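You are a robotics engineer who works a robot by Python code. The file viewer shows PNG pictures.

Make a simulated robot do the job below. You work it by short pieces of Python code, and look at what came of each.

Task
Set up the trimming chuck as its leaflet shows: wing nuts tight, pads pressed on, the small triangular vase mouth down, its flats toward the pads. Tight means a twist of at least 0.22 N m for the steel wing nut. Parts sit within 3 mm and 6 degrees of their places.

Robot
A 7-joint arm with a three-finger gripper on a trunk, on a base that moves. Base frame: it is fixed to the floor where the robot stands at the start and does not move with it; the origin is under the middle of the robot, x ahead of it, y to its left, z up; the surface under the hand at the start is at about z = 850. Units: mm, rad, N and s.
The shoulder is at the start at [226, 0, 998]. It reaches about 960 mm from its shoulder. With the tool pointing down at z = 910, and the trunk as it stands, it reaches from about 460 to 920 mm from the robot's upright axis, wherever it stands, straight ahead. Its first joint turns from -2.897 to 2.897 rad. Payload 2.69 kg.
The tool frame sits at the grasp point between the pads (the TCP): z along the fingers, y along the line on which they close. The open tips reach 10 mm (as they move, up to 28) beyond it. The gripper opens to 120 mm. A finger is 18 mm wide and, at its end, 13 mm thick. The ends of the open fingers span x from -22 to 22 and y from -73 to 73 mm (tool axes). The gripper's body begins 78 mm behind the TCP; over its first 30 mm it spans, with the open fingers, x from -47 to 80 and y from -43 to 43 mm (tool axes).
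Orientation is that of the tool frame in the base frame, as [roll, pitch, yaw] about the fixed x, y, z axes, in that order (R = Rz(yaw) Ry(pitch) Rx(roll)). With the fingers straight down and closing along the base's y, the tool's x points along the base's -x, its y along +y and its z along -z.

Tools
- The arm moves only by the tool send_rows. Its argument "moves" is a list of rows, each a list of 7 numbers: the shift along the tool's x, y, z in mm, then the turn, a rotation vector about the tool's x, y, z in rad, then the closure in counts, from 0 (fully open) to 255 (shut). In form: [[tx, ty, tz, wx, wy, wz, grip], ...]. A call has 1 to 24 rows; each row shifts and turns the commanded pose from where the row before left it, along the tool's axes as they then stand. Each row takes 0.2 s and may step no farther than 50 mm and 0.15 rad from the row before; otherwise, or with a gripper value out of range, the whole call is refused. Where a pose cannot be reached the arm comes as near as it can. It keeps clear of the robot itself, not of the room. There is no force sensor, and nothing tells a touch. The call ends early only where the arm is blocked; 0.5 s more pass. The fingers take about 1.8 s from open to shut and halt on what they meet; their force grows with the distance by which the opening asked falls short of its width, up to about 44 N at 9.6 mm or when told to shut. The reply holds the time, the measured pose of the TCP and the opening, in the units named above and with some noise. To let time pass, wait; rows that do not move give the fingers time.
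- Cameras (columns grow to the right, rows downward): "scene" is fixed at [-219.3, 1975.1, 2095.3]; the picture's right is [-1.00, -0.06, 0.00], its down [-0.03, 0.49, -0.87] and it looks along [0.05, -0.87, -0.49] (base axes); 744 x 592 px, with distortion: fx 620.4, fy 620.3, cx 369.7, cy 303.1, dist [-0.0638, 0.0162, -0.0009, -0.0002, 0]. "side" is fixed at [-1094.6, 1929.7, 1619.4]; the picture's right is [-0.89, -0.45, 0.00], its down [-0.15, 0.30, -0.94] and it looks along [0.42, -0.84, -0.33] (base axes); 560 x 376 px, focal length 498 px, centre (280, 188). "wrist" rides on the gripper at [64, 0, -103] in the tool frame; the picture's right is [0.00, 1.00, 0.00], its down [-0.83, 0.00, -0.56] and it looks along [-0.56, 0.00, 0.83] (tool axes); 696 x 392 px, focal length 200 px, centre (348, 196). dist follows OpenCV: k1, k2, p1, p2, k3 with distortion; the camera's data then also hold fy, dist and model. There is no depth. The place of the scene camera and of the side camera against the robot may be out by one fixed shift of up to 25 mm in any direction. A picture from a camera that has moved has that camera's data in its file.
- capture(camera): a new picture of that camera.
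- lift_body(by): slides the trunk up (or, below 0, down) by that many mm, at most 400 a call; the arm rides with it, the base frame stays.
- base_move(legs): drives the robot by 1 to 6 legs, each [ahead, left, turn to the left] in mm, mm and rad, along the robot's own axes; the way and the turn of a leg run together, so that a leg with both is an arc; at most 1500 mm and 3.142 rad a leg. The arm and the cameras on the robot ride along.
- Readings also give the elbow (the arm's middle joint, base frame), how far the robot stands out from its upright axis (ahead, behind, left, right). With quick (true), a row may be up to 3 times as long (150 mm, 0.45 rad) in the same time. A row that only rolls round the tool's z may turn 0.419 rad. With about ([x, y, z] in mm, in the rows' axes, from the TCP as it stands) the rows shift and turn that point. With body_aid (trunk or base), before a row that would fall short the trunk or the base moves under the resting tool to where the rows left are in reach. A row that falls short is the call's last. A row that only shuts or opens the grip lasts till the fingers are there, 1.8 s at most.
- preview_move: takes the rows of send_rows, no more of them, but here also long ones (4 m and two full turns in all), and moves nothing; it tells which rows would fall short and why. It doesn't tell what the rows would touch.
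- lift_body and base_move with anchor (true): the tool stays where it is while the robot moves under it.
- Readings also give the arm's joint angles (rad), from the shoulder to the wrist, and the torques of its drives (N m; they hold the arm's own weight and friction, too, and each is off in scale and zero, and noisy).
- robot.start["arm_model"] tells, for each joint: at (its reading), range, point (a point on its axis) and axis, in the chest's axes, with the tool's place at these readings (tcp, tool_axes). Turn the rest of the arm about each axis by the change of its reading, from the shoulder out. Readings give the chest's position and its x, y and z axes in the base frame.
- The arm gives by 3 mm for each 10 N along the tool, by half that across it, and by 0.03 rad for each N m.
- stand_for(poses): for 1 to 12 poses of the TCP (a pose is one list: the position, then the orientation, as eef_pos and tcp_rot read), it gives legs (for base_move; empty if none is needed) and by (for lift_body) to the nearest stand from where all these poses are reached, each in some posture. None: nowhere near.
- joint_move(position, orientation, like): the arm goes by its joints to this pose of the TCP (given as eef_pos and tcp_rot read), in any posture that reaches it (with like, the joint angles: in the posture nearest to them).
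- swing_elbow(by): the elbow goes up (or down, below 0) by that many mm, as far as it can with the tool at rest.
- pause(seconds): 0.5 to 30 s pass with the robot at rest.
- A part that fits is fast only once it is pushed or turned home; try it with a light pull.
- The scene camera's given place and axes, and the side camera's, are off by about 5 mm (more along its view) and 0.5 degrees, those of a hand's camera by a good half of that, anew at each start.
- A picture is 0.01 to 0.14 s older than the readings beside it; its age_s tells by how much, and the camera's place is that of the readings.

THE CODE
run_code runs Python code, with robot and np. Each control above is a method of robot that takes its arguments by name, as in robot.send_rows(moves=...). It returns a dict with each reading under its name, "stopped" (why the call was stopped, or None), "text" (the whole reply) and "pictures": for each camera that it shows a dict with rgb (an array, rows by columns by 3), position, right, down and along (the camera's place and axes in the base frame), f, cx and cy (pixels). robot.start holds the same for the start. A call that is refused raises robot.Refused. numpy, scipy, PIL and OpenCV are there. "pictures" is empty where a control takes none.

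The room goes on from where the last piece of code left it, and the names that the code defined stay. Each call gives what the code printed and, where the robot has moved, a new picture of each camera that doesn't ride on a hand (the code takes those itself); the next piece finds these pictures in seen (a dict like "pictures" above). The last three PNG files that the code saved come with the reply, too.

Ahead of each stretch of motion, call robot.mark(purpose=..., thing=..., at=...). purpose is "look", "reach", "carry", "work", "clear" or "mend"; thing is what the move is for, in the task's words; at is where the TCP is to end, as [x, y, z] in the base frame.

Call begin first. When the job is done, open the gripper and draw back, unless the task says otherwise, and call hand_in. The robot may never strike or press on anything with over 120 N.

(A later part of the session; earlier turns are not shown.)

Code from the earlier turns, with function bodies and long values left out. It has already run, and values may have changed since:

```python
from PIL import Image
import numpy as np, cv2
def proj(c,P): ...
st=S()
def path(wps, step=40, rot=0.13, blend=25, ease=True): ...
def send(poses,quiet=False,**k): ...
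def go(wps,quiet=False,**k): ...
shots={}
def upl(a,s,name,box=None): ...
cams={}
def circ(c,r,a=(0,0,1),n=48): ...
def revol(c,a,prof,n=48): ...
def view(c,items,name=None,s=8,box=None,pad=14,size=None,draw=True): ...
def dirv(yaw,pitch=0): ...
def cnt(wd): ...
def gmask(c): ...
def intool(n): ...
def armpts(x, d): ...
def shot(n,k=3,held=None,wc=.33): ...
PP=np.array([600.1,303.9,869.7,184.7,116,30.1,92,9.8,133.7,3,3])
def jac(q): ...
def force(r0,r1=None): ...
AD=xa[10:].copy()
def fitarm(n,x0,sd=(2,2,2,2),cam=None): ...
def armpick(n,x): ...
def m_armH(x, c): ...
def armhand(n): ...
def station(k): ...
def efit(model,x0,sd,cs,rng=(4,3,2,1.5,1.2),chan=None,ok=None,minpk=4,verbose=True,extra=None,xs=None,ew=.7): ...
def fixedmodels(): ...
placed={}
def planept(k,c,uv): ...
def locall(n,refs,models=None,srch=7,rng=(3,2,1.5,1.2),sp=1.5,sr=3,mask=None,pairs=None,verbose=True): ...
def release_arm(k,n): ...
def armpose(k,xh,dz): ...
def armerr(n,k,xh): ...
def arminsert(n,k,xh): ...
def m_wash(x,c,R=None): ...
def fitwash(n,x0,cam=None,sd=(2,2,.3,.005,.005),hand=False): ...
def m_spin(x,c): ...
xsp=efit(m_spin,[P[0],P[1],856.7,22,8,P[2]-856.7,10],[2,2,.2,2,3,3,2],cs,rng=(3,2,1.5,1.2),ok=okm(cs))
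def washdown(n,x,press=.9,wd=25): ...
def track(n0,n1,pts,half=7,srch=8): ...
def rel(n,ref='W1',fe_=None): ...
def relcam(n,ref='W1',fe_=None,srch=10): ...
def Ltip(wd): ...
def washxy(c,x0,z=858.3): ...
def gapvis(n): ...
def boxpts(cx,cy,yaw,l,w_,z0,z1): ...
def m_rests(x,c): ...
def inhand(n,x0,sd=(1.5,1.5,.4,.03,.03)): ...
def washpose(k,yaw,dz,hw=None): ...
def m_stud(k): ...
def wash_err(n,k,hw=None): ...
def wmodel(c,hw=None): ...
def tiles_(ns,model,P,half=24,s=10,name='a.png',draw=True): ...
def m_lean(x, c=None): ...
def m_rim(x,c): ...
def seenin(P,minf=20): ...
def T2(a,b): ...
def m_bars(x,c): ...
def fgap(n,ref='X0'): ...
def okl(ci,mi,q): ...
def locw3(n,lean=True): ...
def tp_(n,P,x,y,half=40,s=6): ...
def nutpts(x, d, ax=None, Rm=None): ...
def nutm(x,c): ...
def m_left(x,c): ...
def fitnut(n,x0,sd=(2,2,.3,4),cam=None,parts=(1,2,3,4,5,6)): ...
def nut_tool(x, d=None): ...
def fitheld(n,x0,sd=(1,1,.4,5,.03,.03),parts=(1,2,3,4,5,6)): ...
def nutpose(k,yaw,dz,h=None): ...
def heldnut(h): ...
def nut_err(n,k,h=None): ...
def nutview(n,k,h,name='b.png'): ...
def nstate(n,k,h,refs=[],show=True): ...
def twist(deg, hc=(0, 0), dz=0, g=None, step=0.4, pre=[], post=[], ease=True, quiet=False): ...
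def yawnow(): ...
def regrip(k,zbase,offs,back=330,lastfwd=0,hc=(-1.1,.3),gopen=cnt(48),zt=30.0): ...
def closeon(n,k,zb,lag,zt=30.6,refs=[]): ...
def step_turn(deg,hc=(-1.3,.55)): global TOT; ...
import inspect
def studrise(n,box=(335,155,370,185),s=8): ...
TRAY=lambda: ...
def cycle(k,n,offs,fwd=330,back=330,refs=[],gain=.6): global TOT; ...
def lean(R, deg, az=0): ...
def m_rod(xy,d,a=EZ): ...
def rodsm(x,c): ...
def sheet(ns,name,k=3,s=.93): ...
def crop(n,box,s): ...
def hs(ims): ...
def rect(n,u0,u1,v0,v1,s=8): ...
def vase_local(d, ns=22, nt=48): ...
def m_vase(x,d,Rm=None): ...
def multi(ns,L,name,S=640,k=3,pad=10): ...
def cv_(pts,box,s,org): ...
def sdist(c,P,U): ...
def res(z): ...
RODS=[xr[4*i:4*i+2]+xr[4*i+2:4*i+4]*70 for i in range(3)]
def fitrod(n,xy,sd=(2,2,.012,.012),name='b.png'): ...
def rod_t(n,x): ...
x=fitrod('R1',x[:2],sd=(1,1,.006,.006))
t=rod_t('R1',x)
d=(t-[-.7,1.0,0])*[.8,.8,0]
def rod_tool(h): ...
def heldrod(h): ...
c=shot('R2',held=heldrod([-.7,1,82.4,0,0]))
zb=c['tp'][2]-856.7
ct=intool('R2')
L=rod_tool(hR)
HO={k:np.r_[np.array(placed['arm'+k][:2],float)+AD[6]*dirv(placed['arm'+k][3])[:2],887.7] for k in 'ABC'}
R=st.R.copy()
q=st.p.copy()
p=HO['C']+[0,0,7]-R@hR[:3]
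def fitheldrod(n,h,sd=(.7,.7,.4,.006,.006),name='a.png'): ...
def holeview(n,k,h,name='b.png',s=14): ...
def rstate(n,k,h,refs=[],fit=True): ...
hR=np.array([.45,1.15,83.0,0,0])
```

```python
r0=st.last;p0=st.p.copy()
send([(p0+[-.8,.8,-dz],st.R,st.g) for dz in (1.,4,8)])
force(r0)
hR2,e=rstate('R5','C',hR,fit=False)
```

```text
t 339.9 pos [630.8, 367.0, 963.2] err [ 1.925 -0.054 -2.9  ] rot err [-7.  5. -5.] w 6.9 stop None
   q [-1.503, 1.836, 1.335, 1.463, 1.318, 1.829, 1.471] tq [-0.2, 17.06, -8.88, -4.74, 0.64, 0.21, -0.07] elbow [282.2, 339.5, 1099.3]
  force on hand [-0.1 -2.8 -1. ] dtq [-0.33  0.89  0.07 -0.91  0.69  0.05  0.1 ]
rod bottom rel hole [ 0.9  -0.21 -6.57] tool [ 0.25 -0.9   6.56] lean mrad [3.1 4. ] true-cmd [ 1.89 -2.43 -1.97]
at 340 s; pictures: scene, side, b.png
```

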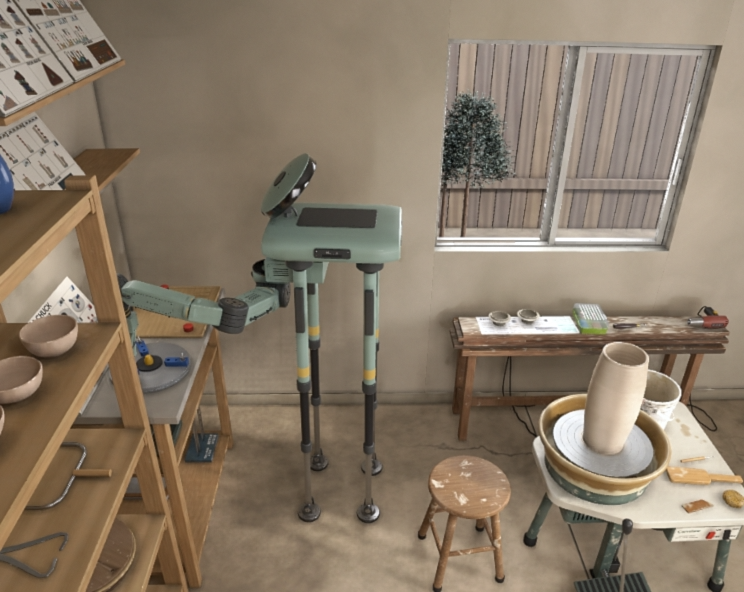

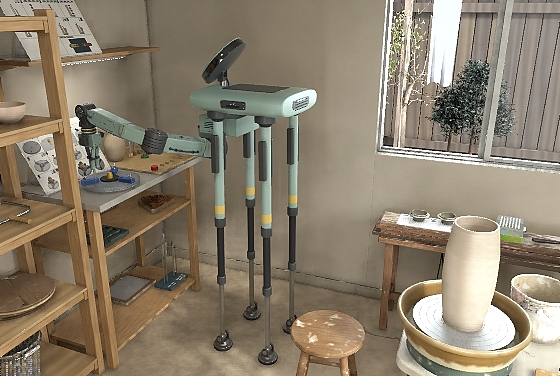

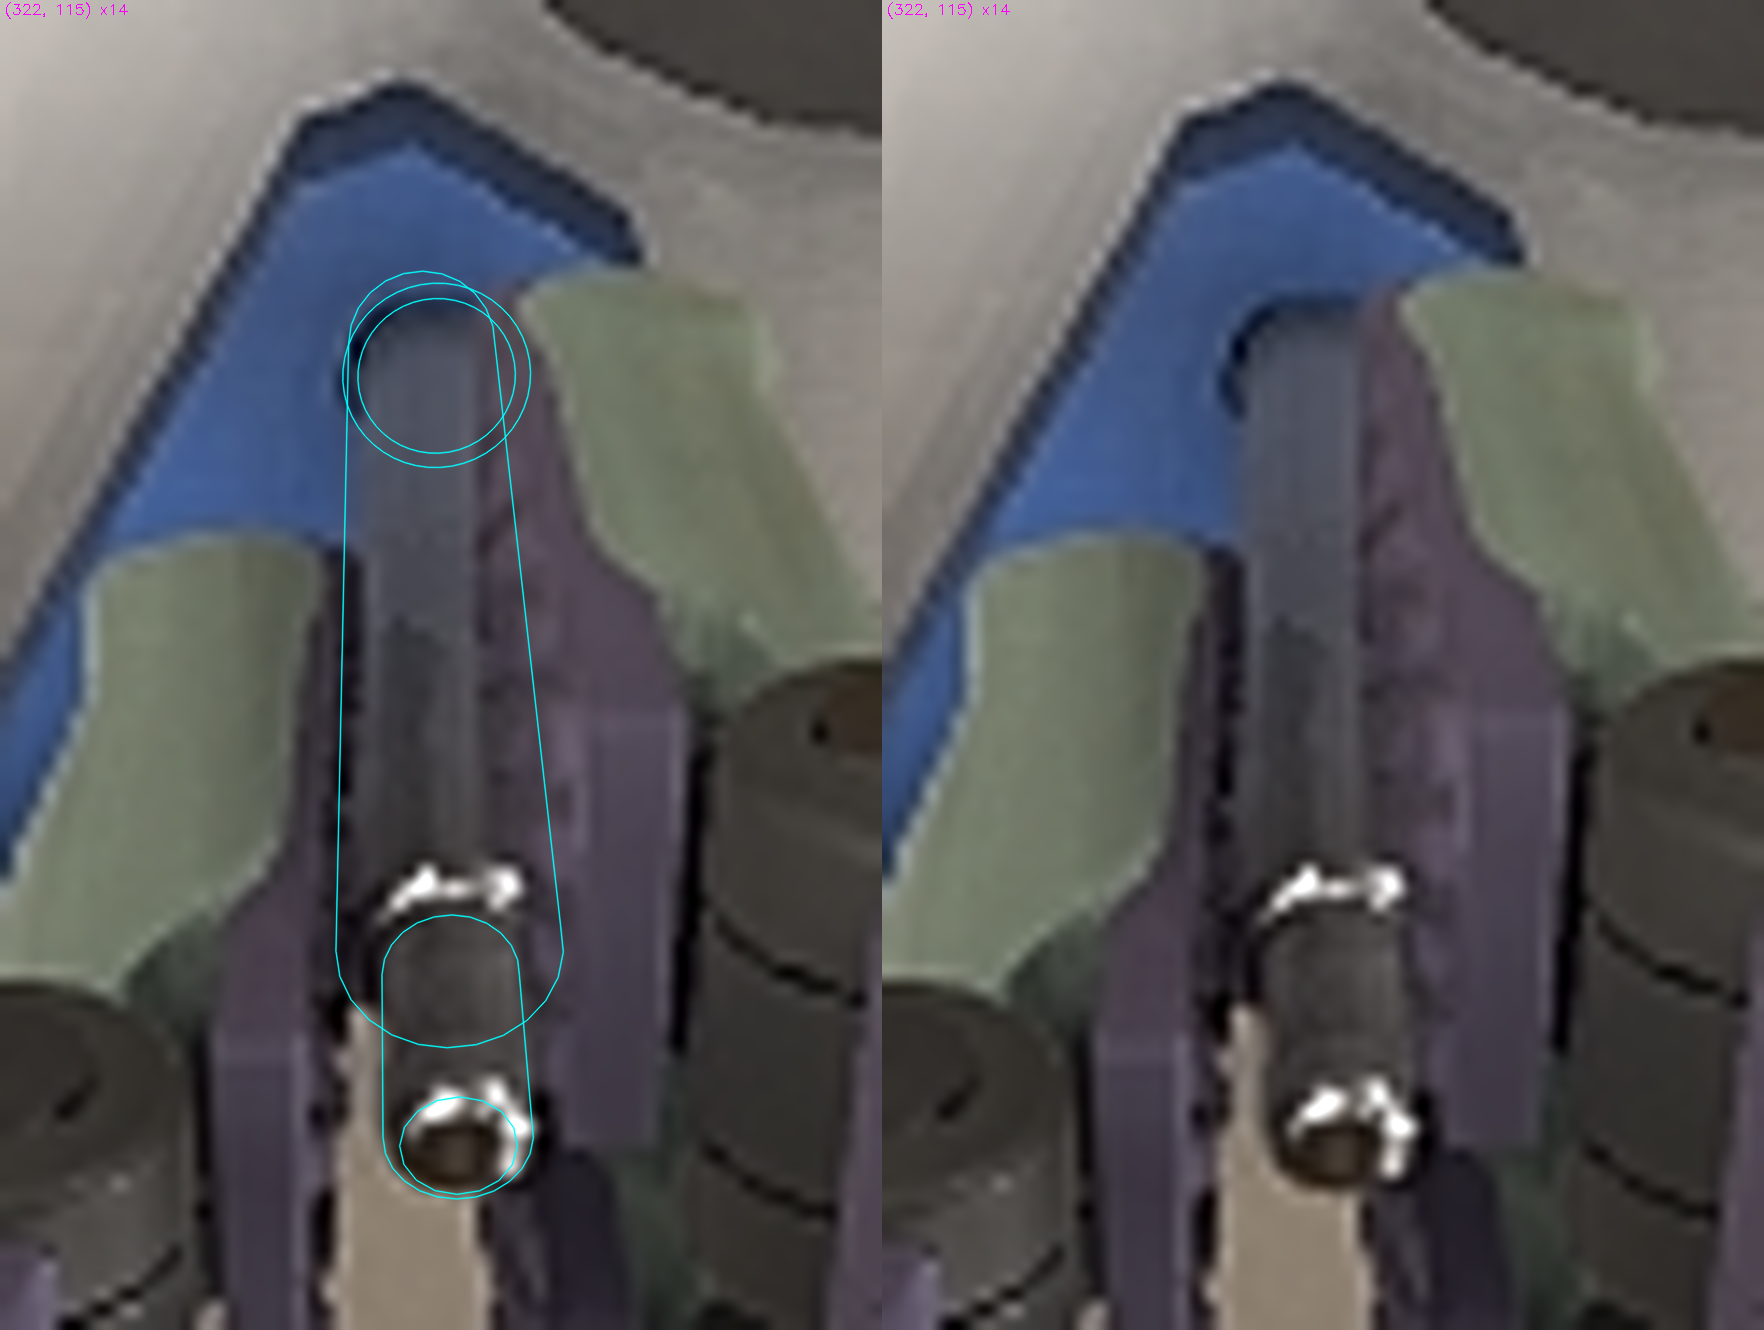

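```python
p0=st.p.copy()
robot.mark(purpose='work',thing='rod',at=[float(v) for v in p0-[0,0,12]])
send([(p0+[0,-.4,-dz],st.R,st.g) for dz in (5,10,13,15)])
force(r0)
hR2,e=rstate('R6','C',hR,fit=False)
```

```text
t 340.8 pos [630.5, 365.7, 954.1] err [ 1.625 -0.954  3.   ] rot err [-3. -2. -3.] w 6.9 stop None
   q [-1.508, 1.822, 1.344, 1.482, 1.33, 1.813, 1.464] tq [-0.32, 13.17, -4.98, -4.21, 0.83, -0.25, -0.08] elbow [280.1, 344.7, 1097.1]
  force on hand [-1.9 -3.7  9.8] dtq [-0.45 -3.    3.97 -0.38  0.88 -0.41  0.09]
rod bottom rel hole [  0.86  -0.22 -15.71] tool [ 0.26 -0.84 15.71] lean mrad [-0.3  1.7] true-cmd [ 1.57 -2.23  3.89]
at 341 s; pictures: scene, side, b.png
```

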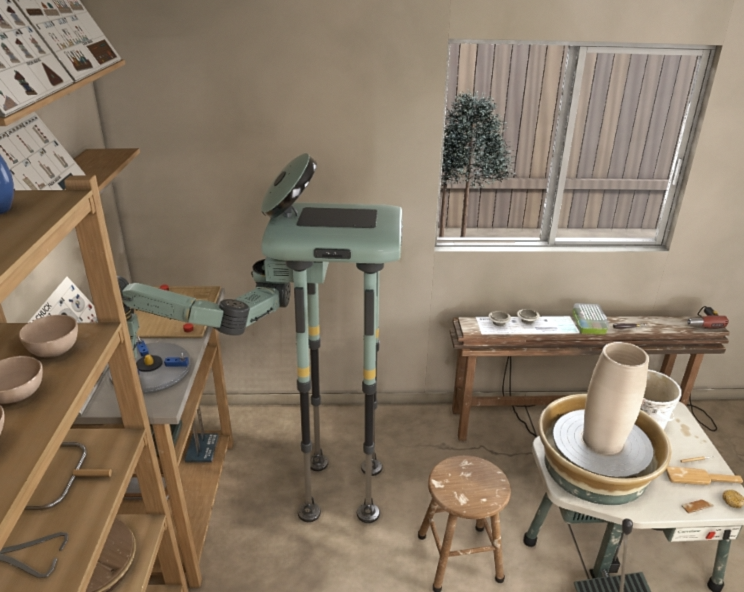

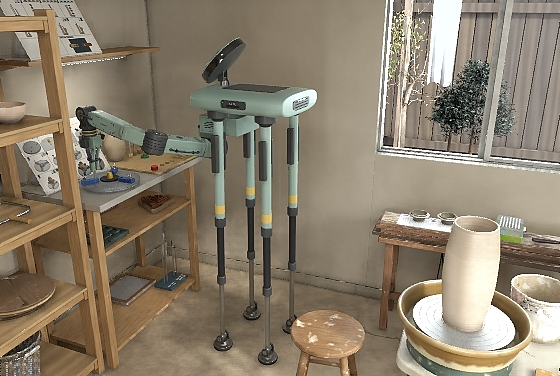

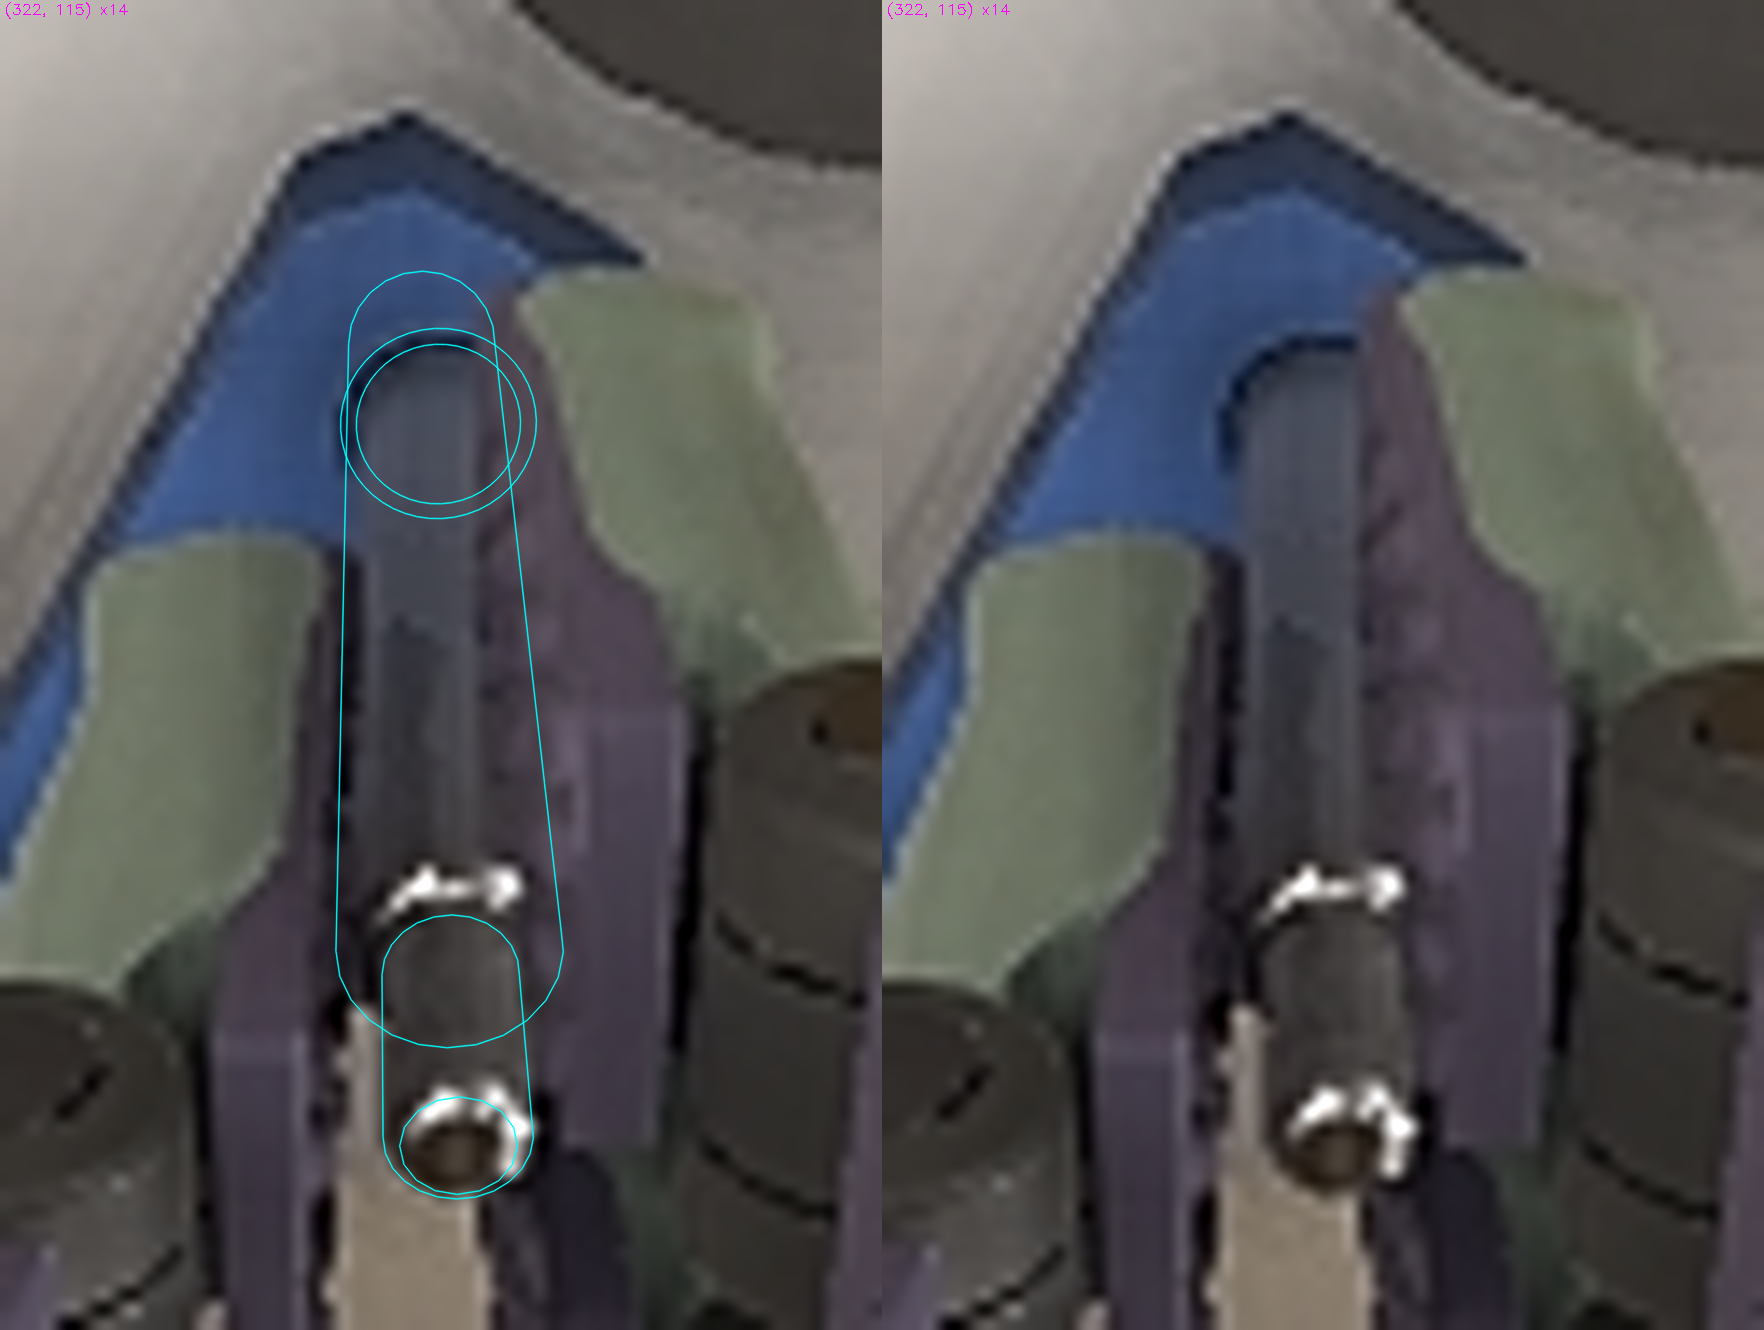

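```python
send([(st.p+[0,-.3,-4],st.R,st.g)])
force(r0)
hR2,e=rstate('R7','C',hR,fit=False)
print(track('R6','R7',[(354,196),(353,178),(350,125)],half=5,srch=4).round(2))
```

```text
t 341.2 pos [630.3, 365.5, 954.0] err [ 1.425 -0.854  6.9  ] rot err [-1. -4. -3.] w 6.5 stop None
   q [-1.508, 1.822, 1.344, 1.484, 1.332, 1.812, 1.463] tq [-0.38, 10.1, -2.3, -2.7, 0.82, 0.05, -0.17] elbow [280.1, 344.7, 1097.1]
  force on hand [-0.7 -3.  17.4] dtq [-0.51 -6.07  6.65  1.13  0.87 -0.11  0.  ]
rod bottom rel hole [  0.87  -0.22 -15.76] tool [ 0.27 -0.86 15.76] lean mrad [0.4 0.8] true-cmd [ 1.64 -2.    7.84]
[[354.   196.   353.95 196.05   0.99]
 [353.   178.   352.85 178.05   1.  ]
 [350.   125.   350.15 124.95   1.  ]]
at 341 s; pictures: scene, side, b.png
```

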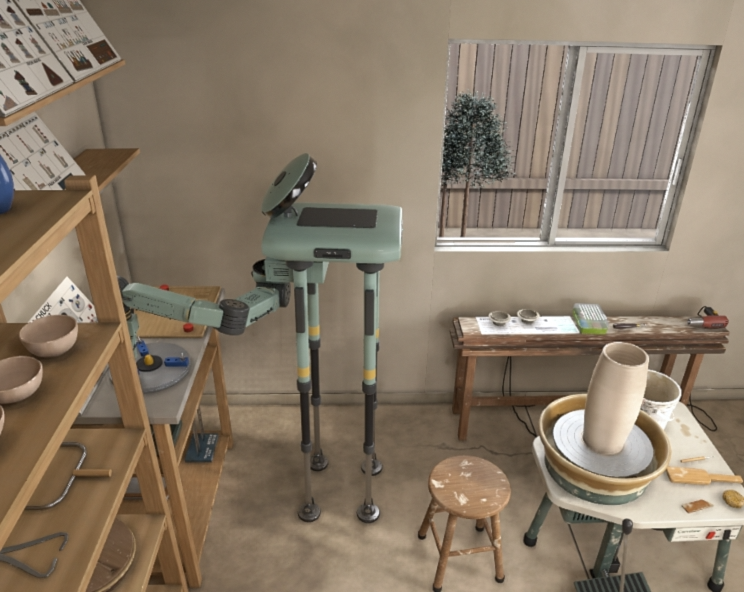

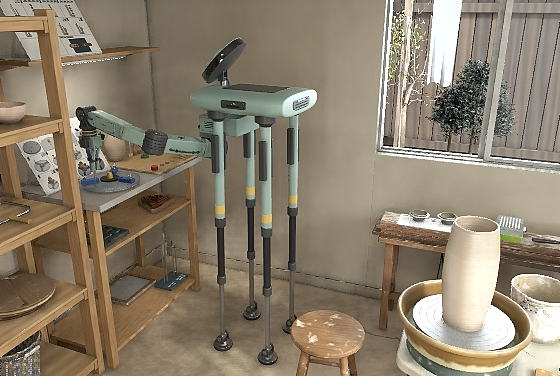

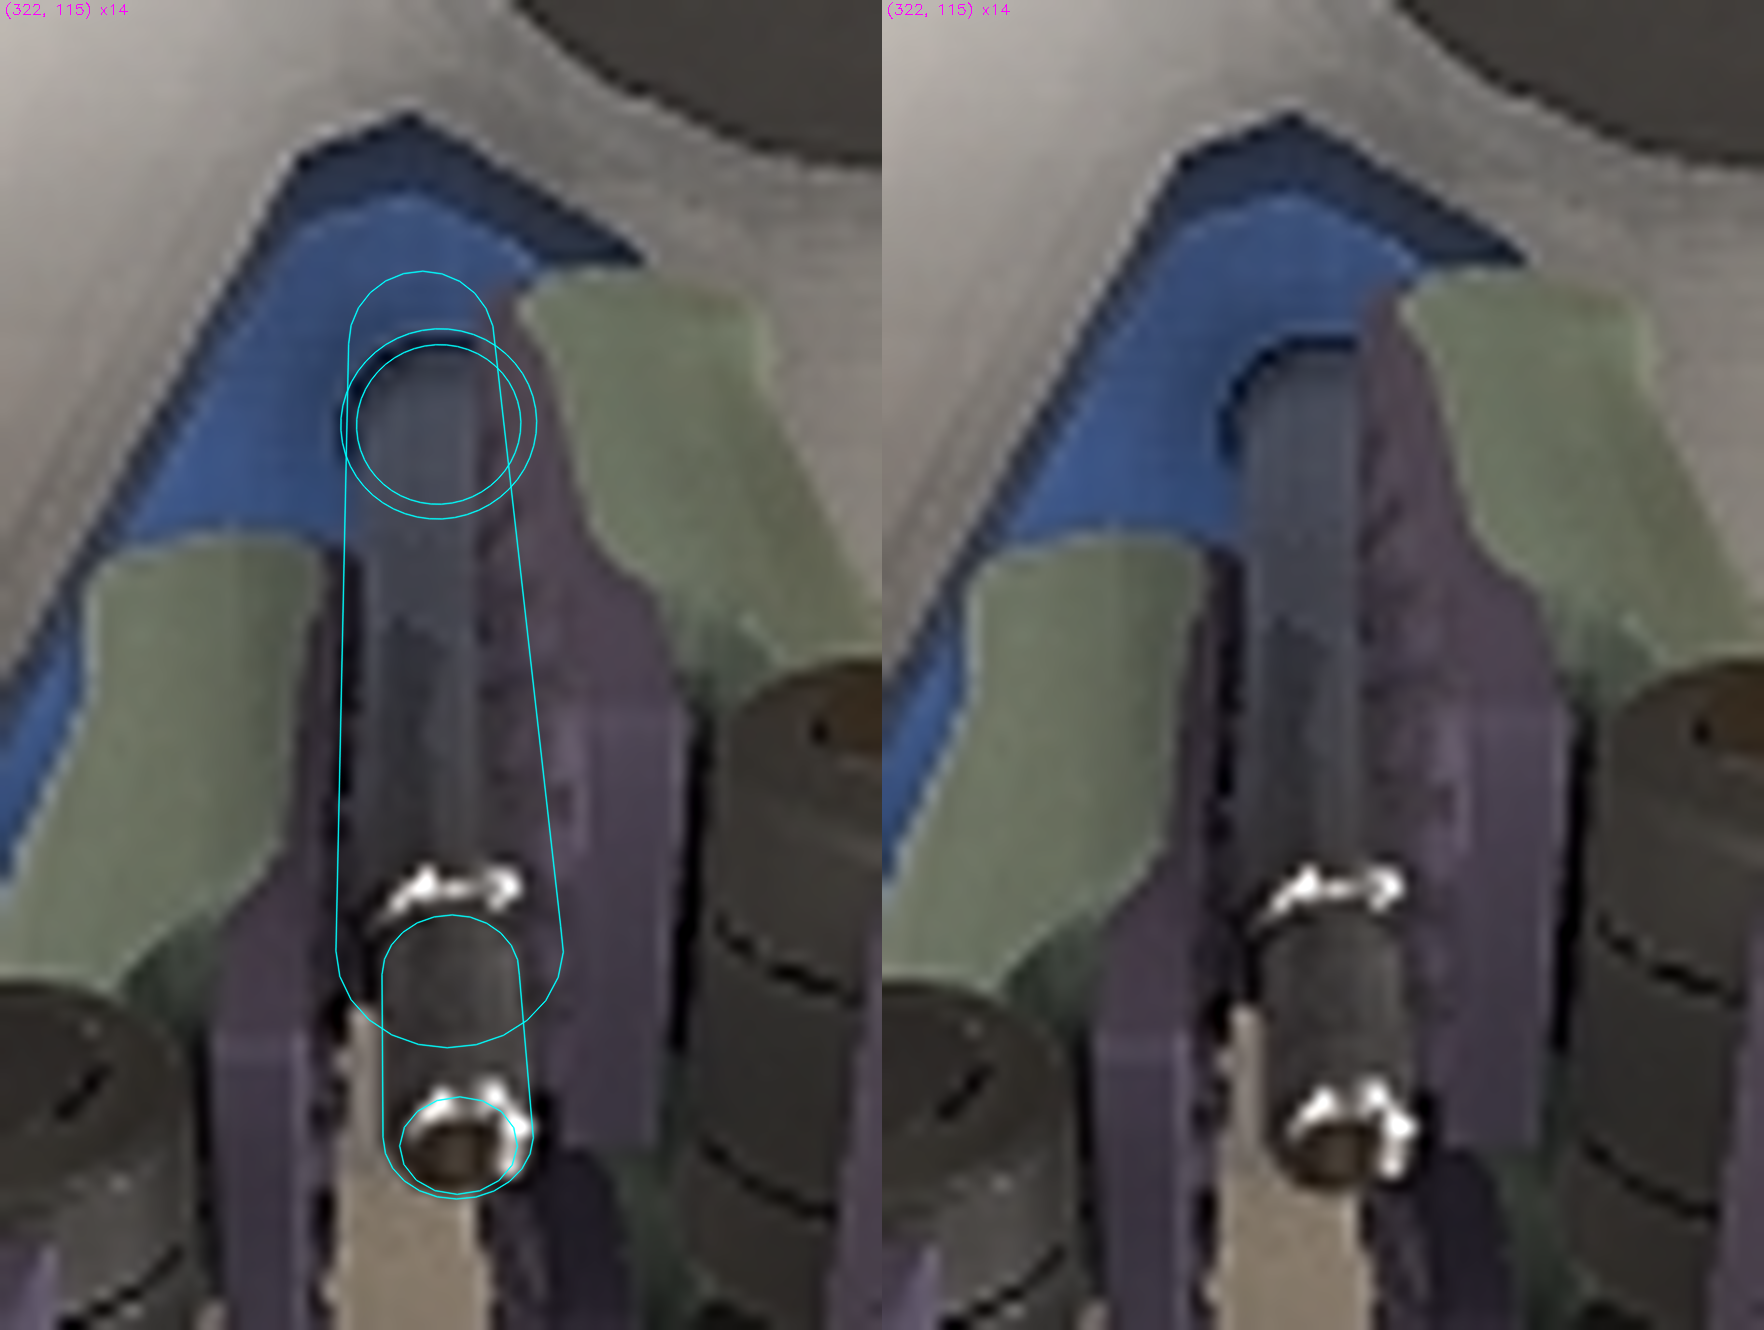

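```python
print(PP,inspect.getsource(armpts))
L=seenin(HO['B']);print([(a,b) for a,b,_ in L][:40])
def steep(P,lim=.35):
    out=[]
    for d,n,u in seenin(P):
        v=P-cams[n]['position'];t=np.linalg.norm(v[:2])/abs(v[2])
        if t<lim: out.append((round(t,2),n))
    return sorted(out)
for k in 'ABC': print(k,steep(HO[k]))
sel=[('B',n) for t,n in steep(HO['B'])[:4]]+[('A',n) for t,n in steep(HO['A'])[:4]]
ims=[]
for k,n in sel:
    c=cams[n];u=proj(c,HO[k]).round().astype(int);b=(u[0]-17,u[1]-17,u[0]+17,u[1]+17)
    ims.append(np.vstack([view(c,[('loop',circ(HO[k],5.2)),('loop',circ(HO[k]-[0,0,18],5.2))],s=7,box=b),crop(n,b,7)]))
Image.fromarray(hs(ims)).save('a.png')
```

```text
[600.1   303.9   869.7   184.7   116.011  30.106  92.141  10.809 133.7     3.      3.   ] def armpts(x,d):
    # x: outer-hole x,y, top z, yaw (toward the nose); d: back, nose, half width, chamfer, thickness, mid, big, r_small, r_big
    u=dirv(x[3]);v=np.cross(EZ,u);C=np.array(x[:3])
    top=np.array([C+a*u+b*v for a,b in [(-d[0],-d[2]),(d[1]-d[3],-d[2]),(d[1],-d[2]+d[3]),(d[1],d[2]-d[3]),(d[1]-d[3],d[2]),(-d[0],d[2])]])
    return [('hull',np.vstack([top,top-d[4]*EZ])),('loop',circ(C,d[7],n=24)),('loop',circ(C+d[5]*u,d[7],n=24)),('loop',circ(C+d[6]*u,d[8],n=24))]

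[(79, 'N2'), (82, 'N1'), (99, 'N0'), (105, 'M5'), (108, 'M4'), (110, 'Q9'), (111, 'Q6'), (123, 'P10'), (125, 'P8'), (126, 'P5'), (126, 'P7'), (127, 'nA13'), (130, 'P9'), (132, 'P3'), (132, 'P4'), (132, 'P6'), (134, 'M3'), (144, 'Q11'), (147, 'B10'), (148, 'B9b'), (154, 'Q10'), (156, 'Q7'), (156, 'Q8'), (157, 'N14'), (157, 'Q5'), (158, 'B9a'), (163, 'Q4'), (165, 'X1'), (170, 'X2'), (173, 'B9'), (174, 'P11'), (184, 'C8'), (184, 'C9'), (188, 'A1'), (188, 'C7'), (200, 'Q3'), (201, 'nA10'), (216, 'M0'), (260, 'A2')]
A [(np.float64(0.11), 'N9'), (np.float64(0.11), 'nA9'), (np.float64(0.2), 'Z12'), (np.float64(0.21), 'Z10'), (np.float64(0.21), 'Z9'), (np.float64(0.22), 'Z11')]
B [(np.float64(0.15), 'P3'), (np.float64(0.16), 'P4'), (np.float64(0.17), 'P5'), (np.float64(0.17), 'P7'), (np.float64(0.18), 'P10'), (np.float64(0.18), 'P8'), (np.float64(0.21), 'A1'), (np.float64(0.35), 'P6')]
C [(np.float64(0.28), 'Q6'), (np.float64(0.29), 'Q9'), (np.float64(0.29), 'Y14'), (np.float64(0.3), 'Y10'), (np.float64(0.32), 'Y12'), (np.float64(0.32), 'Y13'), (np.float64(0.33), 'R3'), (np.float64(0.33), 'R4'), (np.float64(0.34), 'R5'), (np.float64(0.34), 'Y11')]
at 341 s; pictures: a.png
```

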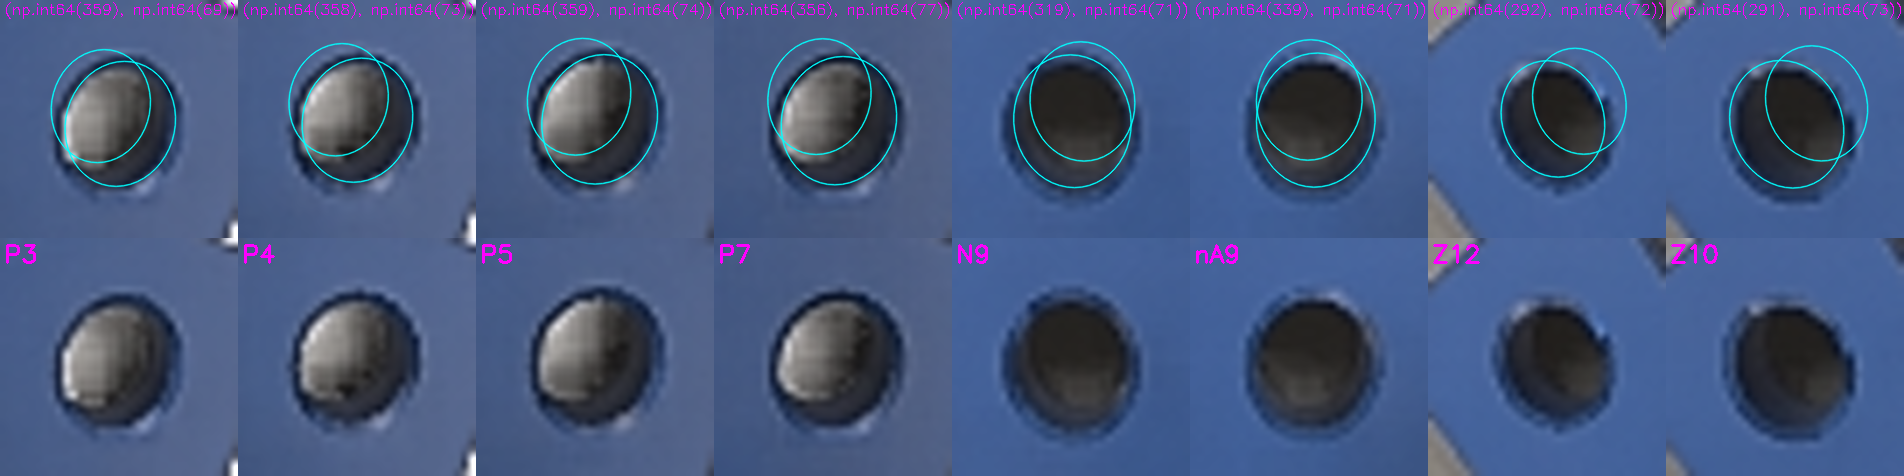

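```python
def leave_rod():
    p0=st.p.copy();q=np.r_[p0[:2],p0[2]+PRESS]
    robot.mark(purpose='clear',thing='rod',at=[float(v) for v in q+st.R[:,0]*45+[0,0,45]])
    send([(q,st.R,st.g),(q,st.R,cnt(24))]);return q
PRESS=8.5
q=leave_rod();R=st.R.copy();HR=np.array([.2,1.3,0])
pr=np.r_[RODS[1],940]-R@HR
robot.mark(purpose='reach',thing='rod',at=[float(v) for v in pr])
go([(q+R[:,0]*45+[0,0,45],None,None),((695,0,998),None,None),((745,-98,997),None,None),(pr+[0,0,51],None,None)],step=45,blend=30)
c=shot('S0');locall('S0',['R0'],models=m_spin(xsp,None))
x=fitrod('S0',RODS[1])
```

```text
t 342.1 pos [629.1, 367.8, 955.4] err [ 0.225  1.446 -0.2  ] rot err [-3. -4. -3.] w 24.0 stop None
   q [-1.511, 1.824, 1.342, 1.484, 1.33, 1.812, 1.464] tq [-0.06, 16.95, -9.14, -3.34, 0.04, 0.21, -0.13] elbow [280.1, 345.7, 1095.4]
t 345.6 pos [818.1, -103.2, 990.0] err [-1.971 -0.577 -1.   ] rot err [-1. -2. -3.] w 24.0 stop None
   q [-0.445, 1.972, 1.52, 1.147, 1.218, 1.775, 0.747] tq [0.09, 18.92, -8.48, -4.28, -0.02, 0.09, -0.19] elbow [538.0, 114.0, 1141.6]
matches 19 pts-only d [-0.18  0.92 -1.88 -1.17 -1.51  1.05] joint d [-0.16  0.87 -1.93 -1.13 -1.35  0.94] med 0.44
S0 tp [ 818.86 -101.91  988.19] vs cmd [-1.22  0.72 -2.81] [-2.  -2.2 -0.1] vs tcp [ 0.8  1.3 -1.8] vs cam [-0.   0.6 -1.2]
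fit [ 818.478 -101.264    0.       0.003] 
  sd [0.102 0.189 0.005 0.006] n 102 medres 0.25
rod in tool [-0.8   0.45 61.48]
at 346 s; pictures: scene, side, b.png
```

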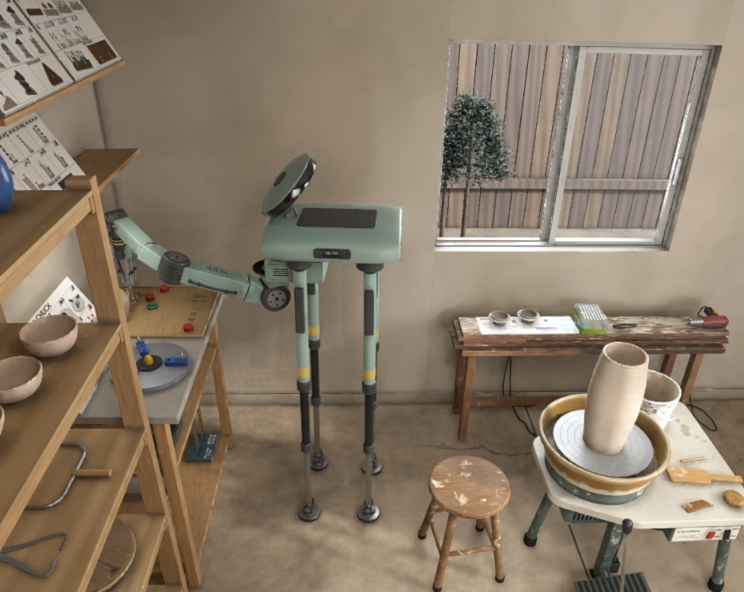

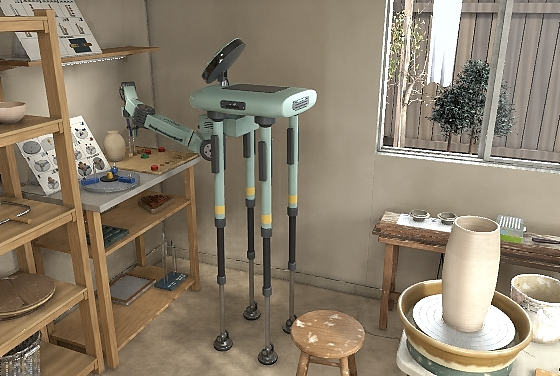

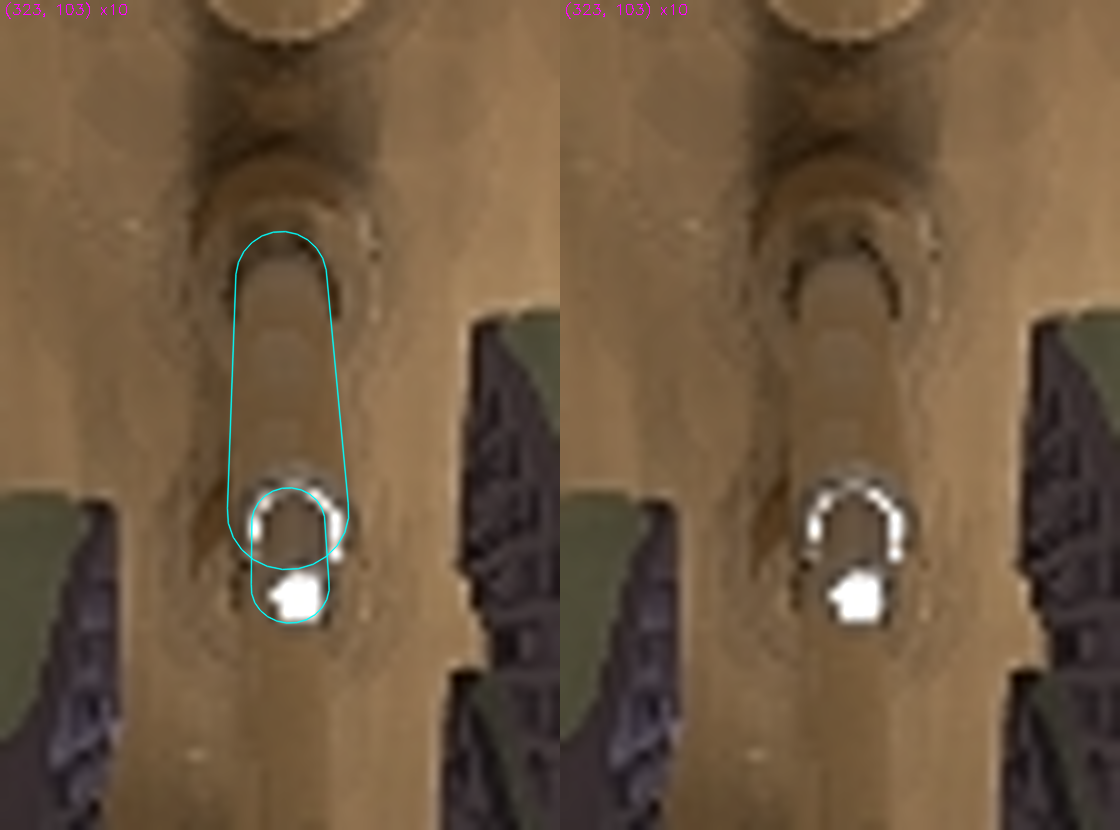

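```python
def grab_rod(n,x,n2):
    t=rod_t(n,x);d=(t-[.0,1.2,12.7])*[.8,.8,1];q=st.p+st.R@d
    ps=path([(st.p+st.R@(d*[1,1,.3]),None,None),(q,None,cnt(18))],step=22,blend=5)+[(q,st.R,255)]
    send(ps)
    c=shot(n2,held=heldrod([.2,1.5,83,0,0]));locall(n2,[n,'R2'],models=m_spin(xsp,None))
    print('top track',track('R2',n2,[(354,198)],half=4,srch=5).round(2))
    ct=intool(n2);L=rod_tool([.3,1.5,83,0,0])
    Image.fromarray(np.hstack([view(ct,L,s=10,pad=22),view(ct,L,s=10,pad=22,draw=False)])).save('a.png')
grab_rod('S0',x,'S1')
```

```text
t 347.7 pos [818.2, -102.5, 941.2] err [-2.418 -0.562 -1.017] rot err [-1. -4. -3.] w 7.2 stop None
   q [-0.478, 1.915, 1.55, 1.237, 1.253, 1.7, 0.712] tq [0.84, 18.53, -8.7, -4.61, -0.09, 0.25, -0.12] elbow [547.0, 125.7, 1120.2]
matches 26 pts-only d [ 0.05  0.9  -1.4  -0.75 -1.07  3.62] joint d [-0.02  0.84 -1.21 -0.36 -1.81  3.55] med 0.31
S1 tp [ 819.37 -100.9   940.31] vs cmd [-1.25  1.04 -1.91] [-1.1 -4.   1.5] vs tcp [ 1.2  1.6 -0.9] vs cam [-0.  -0.1 -0.8]
top track [[354.   198.   353.75 197.85   1.  ]]
at 348 s; pictures: scene, side, a.png
```

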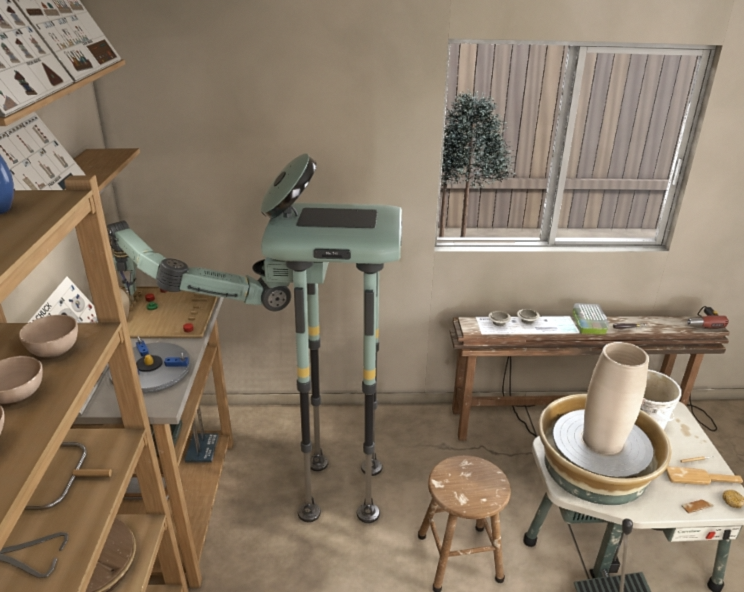

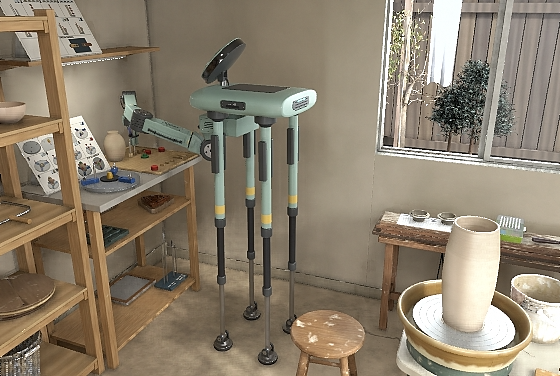

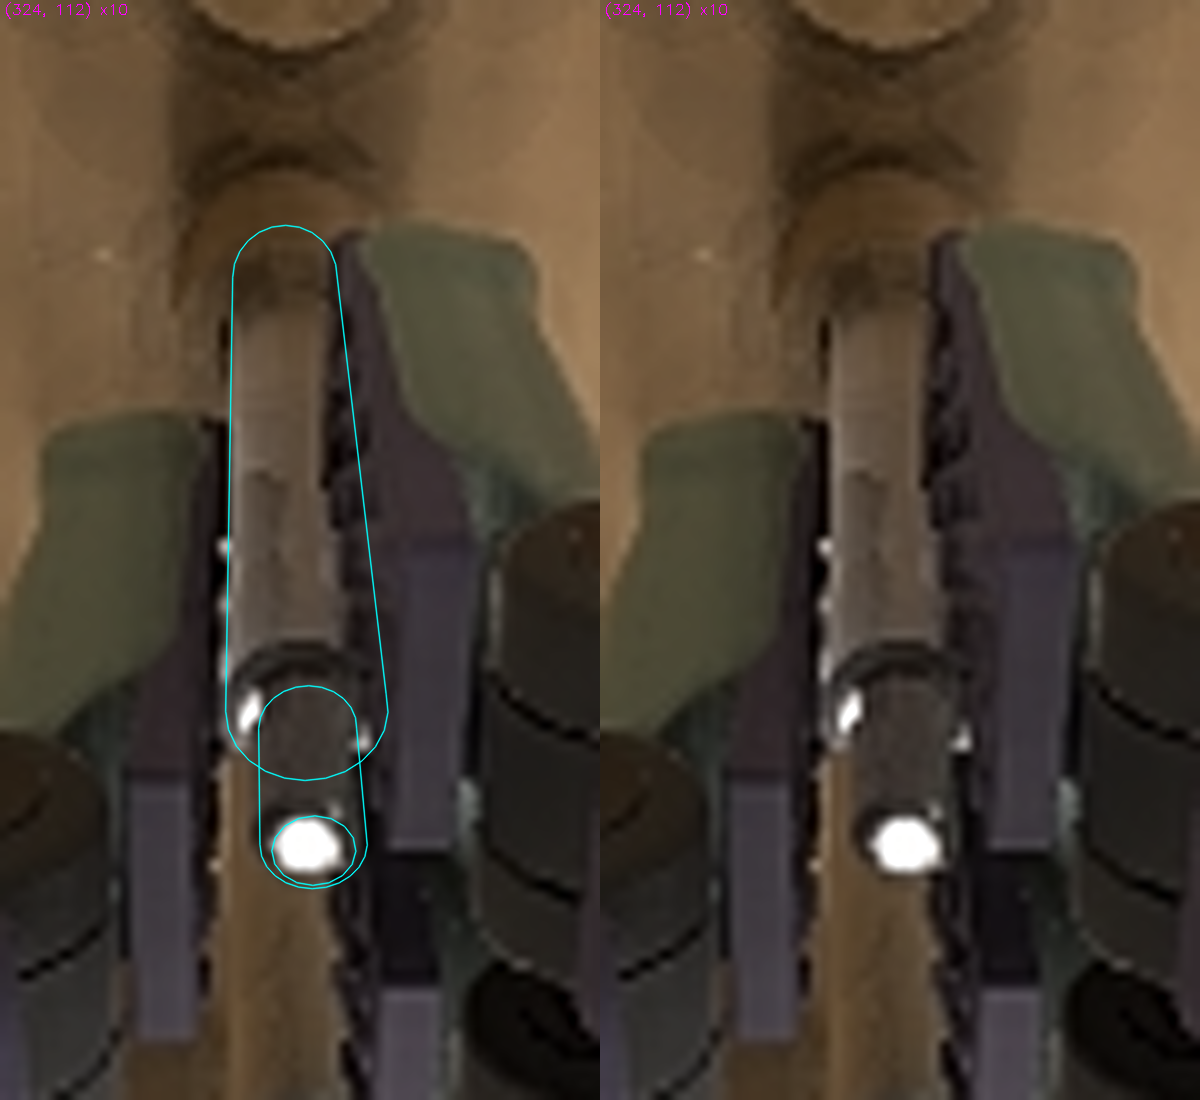

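```python
hR=np.array([.3,1.7,84.3,0,0]);R=st.R.copy();q=st.p.copy()
p=HO['A']+[0,0,6.5]-R@hR[:3]-[.7,0,0]
robot.mark(purpose='carry',thing='rod',at=[float(v) for v in p-[0,0,24]])
go([(q+[0,0,32],None,None),(q+[-20,0,62],None,None),((735,-85,1015),None,None),(p+[8,-15,34],None,None),(p,None,None)],step=45,blend=18)
hR2,e=rstate('S2','A',hR,fit=False)
```

```text
t 351.2 pos [535.4, 296.5, 975.3] err [ 0.547 -2.388 -3.2  ] rot err [ 3. -0. -3.] w 5.6 stop None
   q [-1.772, 1.855, 1.196, 1.892, 1.173, 1.815, 1.271] tq [0.09, 13.36, -8.72, -4.91, -0.05, 0.17, -0.18] elbow [188.1, 341.9, 1109.5]
rod bottom rel hole [ 0.38 -3.23  2.95] tool [ 3.26 -0.13 -2.94] lean mrad [-2.9  3.4] true-cmd [ 0.83 -2.94 -3.55]
at 351 s; pictures: scene, side, b.png
```

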